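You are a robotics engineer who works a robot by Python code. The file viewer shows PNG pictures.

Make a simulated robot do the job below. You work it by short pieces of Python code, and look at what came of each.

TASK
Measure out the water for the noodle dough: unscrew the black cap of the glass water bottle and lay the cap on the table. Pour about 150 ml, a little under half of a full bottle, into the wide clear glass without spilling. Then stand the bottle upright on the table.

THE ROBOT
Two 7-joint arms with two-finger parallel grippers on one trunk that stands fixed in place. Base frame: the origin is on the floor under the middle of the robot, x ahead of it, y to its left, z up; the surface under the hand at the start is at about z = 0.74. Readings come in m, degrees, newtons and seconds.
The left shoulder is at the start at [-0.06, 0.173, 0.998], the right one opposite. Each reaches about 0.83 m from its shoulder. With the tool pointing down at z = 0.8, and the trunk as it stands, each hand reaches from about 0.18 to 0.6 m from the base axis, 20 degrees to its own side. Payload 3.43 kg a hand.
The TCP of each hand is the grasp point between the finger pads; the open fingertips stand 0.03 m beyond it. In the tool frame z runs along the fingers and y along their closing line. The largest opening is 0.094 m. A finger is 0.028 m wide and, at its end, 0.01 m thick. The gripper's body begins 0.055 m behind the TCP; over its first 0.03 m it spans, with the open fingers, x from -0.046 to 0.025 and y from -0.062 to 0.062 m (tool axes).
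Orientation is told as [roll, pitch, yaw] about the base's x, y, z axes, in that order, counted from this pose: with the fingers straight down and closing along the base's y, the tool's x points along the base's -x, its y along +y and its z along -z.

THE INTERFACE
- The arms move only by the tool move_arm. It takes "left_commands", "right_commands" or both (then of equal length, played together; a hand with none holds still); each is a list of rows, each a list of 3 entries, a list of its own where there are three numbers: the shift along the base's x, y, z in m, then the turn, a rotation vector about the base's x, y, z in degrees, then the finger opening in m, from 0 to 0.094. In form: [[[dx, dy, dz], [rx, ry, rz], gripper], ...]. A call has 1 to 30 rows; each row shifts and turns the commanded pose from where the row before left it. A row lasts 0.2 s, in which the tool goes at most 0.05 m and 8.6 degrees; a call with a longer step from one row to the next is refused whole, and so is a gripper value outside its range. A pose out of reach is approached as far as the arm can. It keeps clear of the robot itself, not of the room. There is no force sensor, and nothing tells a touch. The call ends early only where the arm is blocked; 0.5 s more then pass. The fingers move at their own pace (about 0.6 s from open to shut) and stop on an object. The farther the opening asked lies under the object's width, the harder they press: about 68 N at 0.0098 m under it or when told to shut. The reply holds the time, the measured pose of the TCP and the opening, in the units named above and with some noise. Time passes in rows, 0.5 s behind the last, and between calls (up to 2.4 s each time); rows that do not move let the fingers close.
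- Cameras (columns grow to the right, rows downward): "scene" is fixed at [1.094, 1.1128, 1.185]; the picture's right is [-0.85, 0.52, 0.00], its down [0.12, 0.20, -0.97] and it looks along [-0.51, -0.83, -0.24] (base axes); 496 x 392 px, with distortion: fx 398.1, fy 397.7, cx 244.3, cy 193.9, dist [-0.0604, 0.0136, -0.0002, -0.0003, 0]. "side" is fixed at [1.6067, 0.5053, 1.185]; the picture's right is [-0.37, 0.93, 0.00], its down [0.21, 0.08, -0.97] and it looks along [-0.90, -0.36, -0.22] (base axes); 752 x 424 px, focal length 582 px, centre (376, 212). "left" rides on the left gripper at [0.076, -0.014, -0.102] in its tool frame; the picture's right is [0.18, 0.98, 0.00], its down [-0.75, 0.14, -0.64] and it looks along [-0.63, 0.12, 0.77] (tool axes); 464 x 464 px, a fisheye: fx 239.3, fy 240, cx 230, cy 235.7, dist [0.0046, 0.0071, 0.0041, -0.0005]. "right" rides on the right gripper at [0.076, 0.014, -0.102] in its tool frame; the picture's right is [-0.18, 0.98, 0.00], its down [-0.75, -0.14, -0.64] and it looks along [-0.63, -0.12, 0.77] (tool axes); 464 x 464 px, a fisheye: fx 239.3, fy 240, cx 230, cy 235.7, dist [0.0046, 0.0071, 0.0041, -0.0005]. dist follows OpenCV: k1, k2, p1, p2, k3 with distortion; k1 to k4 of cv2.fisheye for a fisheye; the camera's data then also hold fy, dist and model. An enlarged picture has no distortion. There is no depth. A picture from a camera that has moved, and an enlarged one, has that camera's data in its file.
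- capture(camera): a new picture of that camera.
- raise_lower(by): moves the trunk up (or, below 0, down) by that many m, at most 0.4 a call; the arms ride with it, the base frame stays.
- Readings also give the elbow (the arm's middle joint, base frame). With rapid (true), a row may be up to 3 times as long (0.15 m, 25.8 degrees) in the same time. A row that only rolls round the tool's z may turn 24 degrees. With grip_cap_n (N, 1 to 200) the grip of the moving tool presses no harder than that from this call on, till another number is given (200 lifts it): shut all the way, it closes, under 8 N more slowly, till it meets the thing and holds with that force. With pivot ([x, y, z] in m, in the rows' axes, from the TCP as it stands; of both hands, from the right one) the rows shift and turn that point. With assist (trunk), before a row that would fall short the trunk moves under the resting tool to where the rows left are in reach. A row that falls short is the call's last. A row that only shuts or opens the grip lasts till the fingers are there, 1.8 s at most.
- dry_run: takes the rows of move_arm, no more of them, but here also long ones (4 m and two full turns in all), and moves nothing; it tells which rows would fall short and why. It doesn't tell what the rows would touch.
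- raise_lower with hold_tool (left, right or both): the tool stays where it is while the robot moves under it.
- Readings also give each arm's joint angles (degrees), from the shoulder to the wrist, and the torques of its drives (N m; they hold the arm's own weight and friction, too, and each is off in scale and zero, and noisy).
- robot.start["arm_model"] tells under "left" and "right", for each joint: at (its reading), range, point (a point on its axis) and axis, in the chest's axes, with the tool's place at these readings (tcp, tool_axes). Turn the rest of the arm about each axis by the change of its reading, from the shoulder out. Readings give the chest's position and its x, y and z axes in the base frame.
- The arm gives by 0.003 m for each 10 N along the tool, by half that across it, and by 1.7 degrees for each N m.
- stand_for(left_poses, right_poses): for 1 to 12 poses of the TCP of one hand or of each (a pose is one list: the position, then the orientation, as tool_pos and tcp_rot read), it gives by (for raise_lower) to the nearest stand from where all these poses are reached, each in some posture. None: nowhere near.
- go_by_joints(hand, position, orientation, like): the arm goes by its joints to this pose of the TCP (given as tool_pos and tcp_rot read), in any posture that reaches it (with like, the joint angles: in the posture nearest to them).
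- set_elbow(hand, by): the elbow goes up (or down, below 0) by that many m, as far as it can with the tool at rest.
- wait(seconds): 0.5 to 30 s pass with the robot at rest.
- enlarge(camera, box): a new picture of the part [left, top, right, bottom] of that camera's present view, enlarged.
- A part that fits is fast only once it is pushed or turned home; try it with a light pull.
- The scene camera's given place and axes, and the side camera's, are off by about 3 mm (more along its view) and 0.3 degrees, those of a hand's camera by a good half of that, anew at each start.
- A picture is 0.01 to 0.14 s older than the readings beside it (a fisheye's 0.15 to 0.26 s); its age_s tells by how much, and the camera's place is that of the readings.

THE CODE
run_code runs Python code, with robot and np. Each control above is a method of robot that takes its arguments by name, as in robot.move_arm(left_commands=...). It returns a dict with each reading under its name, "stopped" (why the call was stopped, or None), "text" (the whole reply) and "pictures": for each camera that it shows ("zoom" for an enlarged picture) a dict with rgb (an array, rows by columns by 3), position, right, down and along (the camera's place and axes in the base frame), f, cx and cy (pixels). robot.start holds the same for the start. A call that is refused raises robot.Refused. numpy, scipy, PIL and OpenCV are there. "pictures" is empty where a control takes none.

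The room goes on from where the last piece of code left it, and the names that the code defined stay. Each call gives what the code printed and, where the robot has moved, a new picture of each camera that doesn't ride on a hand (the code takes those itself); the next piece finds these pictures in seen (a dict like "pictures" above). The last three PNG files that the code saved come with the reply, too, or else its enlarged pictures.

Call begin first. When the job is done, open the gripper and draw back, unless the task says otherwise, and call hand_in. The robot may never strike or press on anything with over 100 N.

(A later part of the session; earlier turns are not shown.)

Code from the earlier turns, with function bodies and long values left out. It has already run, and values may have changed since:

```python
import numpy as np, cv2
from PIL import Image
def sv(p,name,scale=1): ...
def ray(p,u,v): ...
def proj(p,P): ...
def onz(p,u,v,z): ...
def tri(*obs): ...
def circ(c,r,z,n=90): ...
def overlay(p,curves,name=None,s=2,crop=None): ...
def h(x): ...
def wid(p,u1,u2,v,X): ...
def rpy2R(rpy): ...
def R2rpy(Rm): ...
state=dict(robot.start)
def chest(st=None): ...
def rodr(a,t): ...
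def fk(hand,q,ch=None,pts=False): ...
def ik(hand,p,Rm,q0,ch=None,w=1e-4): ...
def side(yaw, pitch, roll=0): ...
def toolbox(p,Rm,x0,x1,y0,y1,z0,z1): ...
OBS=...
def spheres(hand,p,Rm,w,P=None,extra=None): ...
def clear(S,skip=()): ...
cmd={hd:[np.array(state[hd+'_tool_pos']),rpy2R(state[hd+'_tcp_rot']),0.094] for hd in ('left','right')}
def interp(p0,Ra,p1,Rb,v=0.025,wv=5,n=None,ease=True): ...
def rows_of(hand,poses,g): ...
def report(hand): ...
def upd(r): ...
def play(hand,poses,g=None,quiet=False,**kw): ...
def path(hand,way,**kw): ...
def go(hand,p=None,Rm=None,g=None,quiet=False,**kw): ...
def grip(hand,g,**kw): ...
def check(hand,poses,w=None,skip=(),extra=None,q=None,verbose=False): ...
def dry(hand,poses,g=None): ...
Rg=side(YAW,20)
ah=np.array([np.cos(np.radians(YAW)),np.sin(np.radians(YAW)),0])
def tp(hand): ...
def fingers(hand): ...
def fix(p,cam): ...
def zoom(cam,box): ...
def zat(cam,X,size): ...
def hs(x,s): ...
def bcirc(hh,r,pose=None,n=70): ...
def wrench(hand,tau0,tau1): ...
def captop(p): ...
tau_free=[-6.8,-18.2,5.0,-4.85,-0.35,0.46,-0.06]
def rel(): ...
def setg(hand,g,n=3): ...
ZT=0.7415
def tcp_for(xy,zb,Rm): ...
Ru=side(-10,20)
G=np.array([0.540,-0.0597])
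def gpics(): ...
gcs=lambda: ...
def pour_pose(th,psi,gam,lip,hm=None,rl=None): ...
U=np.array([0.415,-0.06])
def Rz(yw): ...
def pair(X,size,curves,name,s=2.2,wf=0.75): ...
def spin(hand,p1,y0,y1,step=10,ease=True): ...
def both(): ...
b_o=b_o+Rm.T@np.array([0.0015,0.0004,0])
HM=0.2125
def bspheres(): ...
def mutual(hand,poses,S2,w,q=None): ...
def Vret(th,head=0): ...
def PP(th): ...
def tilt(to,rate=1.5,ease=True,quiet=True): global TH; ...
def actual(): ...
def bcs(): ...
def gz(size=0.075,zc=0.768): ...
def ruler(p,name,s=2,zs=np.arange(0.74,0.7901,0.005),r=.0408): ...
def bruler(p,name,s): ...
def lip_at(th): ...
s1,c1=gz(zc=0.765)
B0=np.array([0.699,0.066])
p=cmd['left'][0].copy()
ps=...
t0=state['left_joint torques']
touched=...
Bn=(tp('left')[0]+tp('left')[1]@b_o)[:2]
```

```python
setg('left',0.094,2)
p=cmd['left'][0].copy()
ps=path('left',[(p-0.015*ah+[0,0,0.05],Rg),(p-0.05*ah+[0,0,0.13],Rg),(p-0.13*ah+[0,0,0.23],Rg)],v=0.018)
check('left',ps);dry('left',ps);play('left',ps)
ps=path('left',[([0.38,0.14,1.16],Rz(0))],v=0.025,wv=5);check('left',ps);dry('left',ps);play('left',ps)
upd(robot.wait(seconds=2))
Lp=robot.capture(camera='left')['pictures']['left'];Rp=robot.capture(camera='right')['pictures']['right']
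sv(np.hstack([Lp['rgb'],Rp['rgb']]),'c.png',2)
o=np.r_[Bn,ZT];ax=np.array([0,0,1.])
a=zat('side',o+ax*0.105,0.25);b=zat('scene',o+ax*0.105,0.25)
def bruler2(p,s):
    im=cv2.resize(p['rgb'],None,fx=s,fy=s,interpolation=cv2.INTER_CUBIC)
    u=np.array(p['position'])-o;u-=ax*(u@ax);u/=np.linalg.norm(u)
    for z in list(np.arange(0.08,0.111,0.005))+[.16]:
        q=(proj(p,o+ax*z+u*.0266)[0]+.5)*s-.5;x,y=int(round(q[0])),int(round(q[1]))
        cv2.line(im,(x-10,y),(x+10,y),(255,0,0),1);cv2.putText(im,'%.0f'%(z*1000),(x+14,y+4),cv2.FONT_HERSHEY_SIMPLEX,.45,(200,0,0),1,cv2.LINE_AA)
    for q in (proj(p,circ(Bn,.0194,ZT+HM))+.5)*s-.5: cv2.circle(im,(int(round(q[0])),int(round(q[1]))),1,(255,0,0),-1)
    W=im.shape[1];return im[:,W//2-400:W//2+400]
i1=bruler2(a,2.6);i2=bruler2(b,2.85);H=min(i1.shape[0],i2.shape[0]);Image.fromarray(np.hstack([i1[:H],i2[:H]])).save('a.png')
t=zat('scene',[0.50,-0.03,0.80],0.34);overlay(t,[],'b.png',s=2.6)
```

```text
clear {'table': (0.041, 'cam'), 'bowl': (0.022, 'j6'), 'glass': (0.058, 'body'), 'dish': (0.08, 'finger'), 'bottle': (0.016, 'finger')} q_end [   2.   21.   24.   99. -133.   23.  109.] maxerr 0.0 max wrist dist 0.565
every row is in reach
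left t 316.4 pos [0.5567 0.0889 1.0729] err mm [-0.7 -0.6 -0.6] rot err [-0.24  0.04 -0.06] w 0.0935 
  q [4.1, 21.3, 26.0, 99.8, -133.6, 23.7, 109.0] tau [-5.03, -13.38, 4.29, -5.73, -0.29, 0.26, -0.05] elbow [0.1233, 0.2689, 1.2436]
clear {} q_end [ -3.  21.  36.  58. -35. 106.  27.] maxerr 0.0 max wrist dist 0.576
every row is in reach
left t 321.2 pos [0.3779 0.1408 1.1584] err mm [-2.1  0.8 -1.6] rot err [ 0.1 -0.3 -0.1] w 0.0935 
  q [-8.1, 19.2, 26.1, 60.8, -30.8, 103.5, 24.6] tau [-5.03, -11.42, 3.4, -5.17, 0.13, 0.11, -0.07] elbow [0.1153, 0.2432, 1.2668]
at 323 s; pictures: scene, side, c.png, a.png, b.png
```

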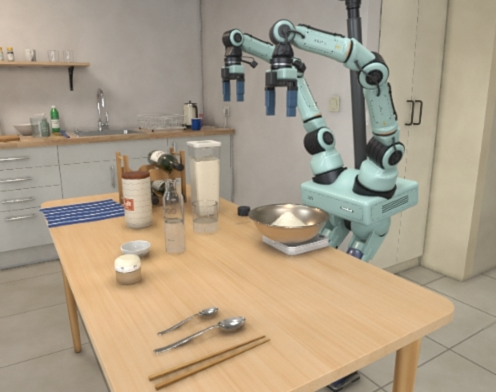

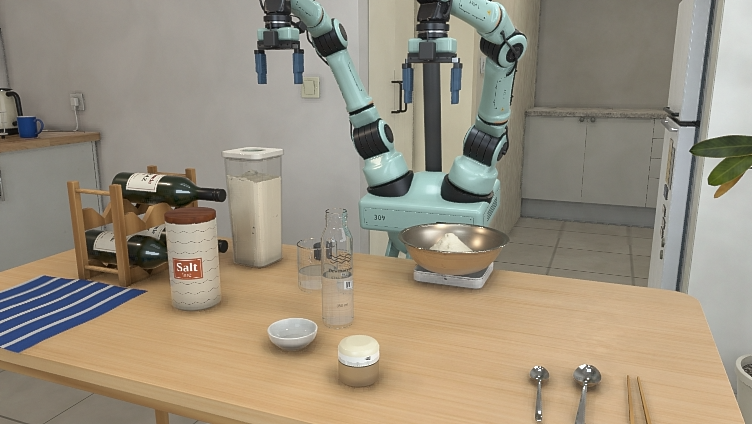

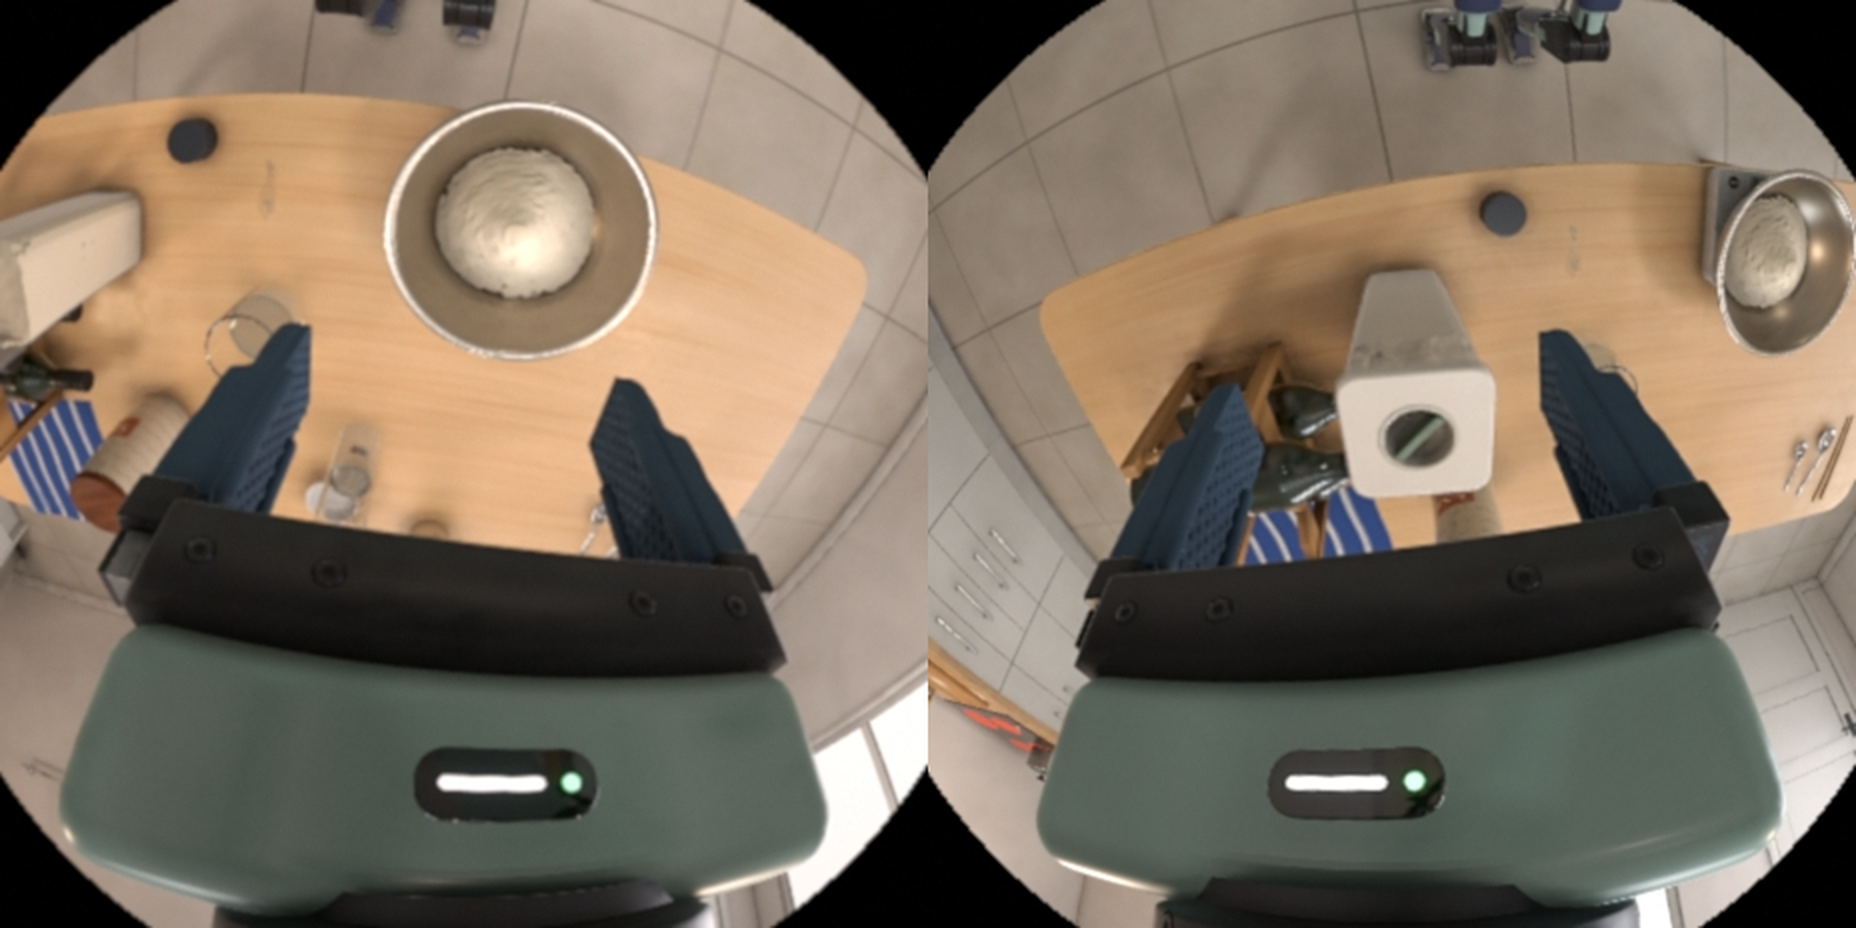

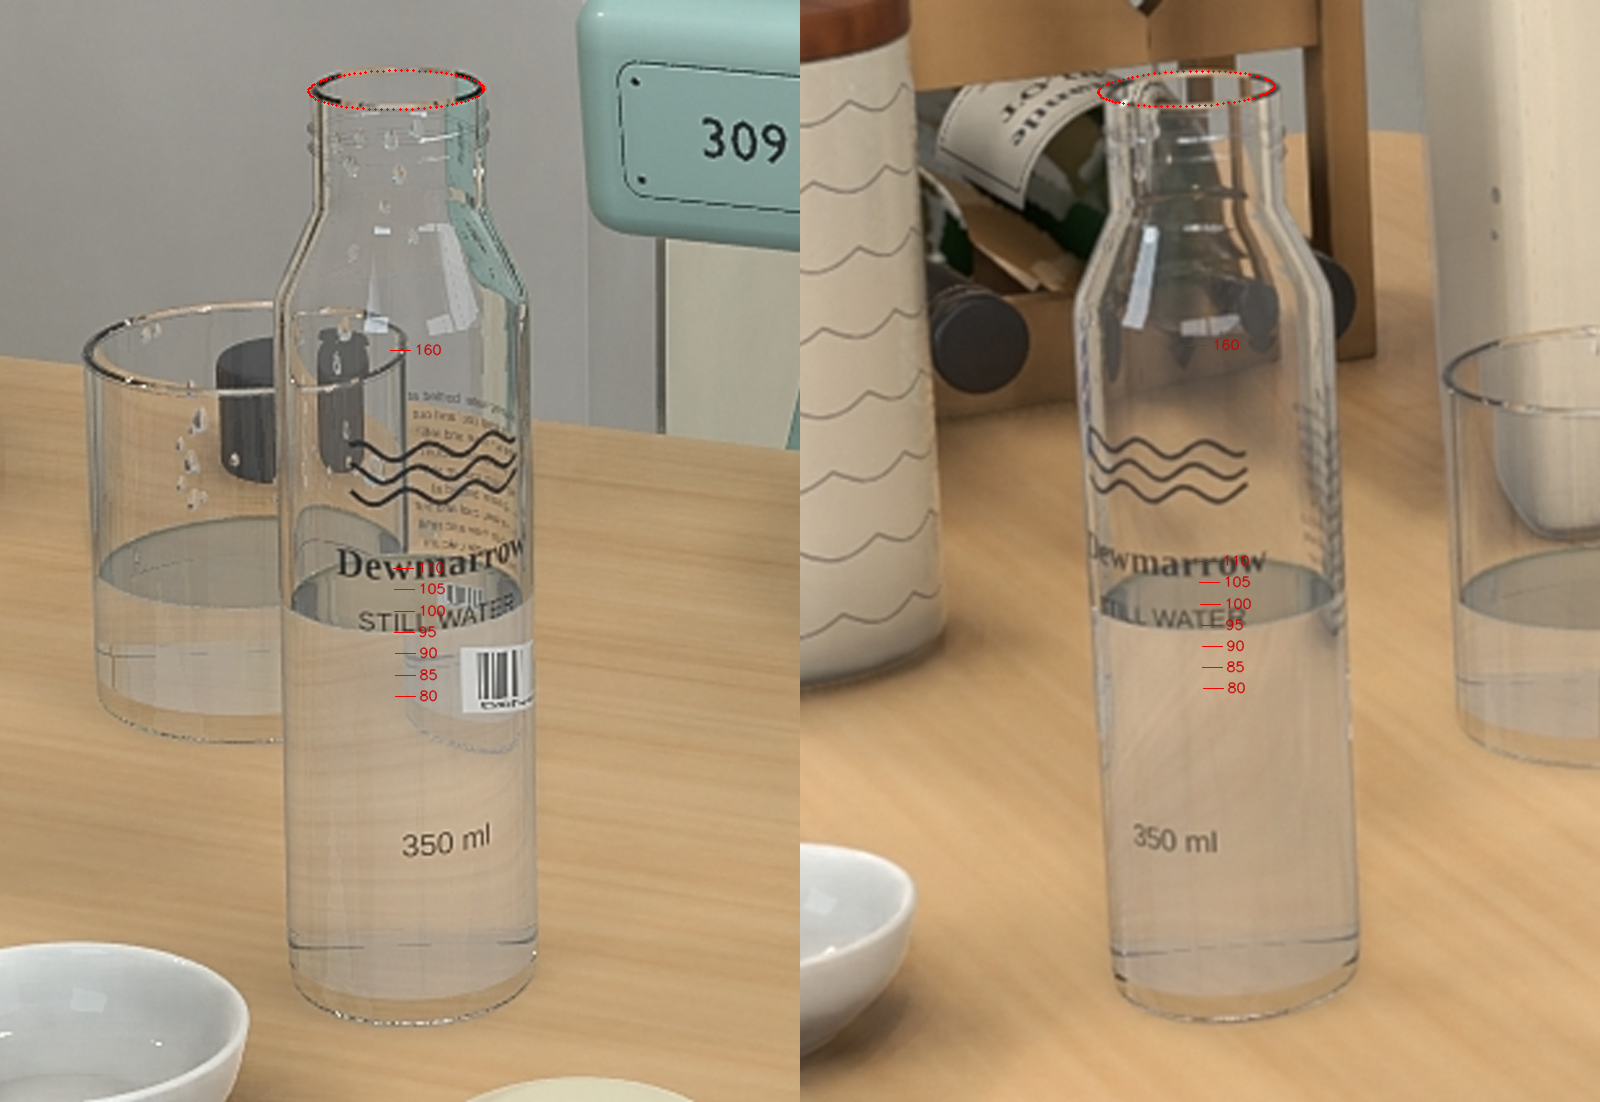

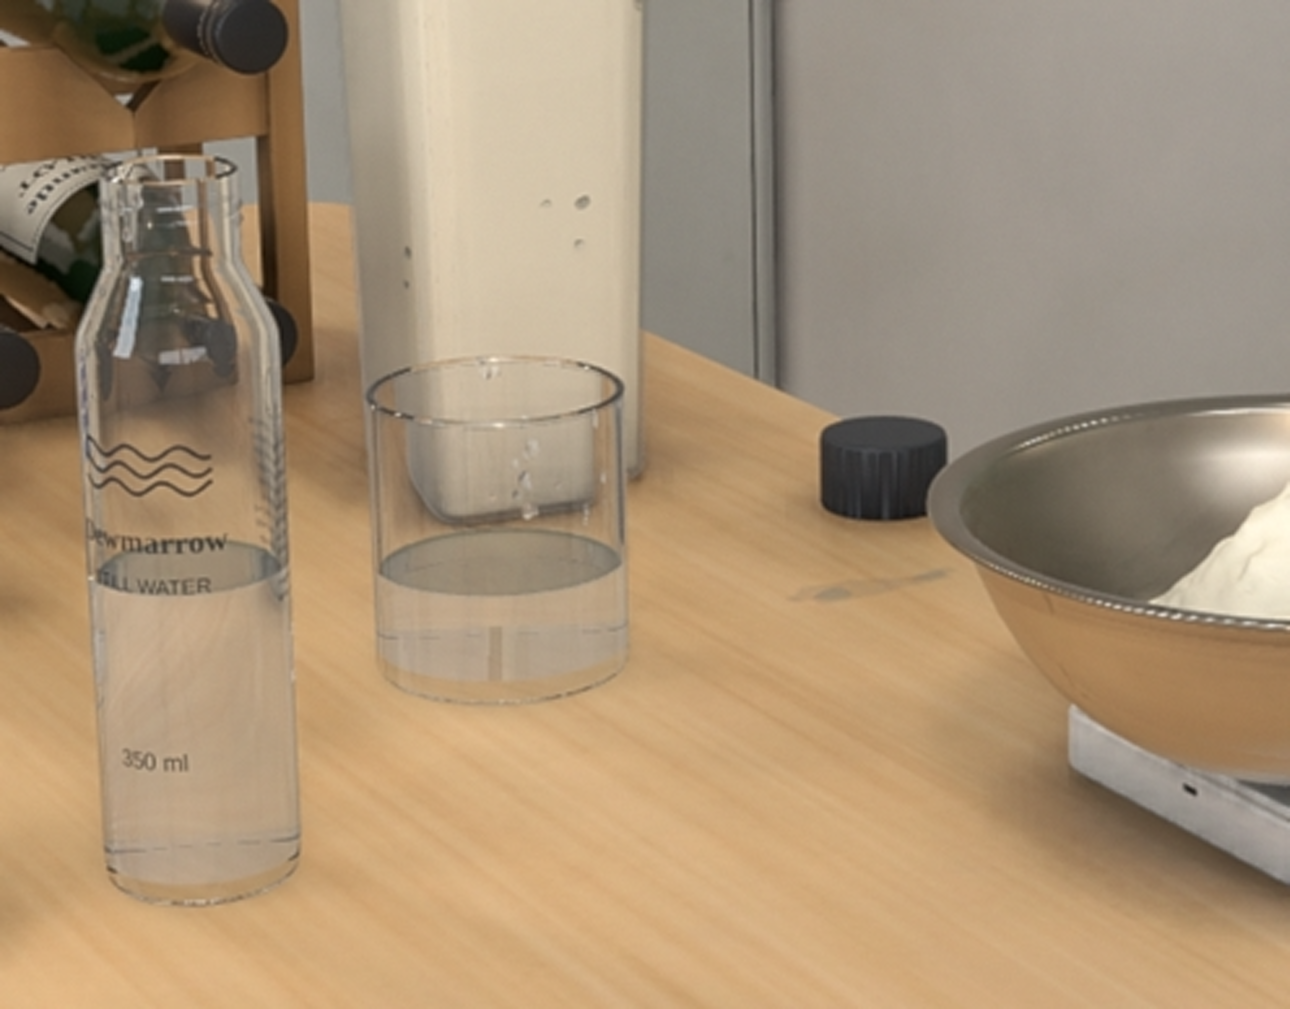

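Request:
hand_in()

```text
Handed in.
```

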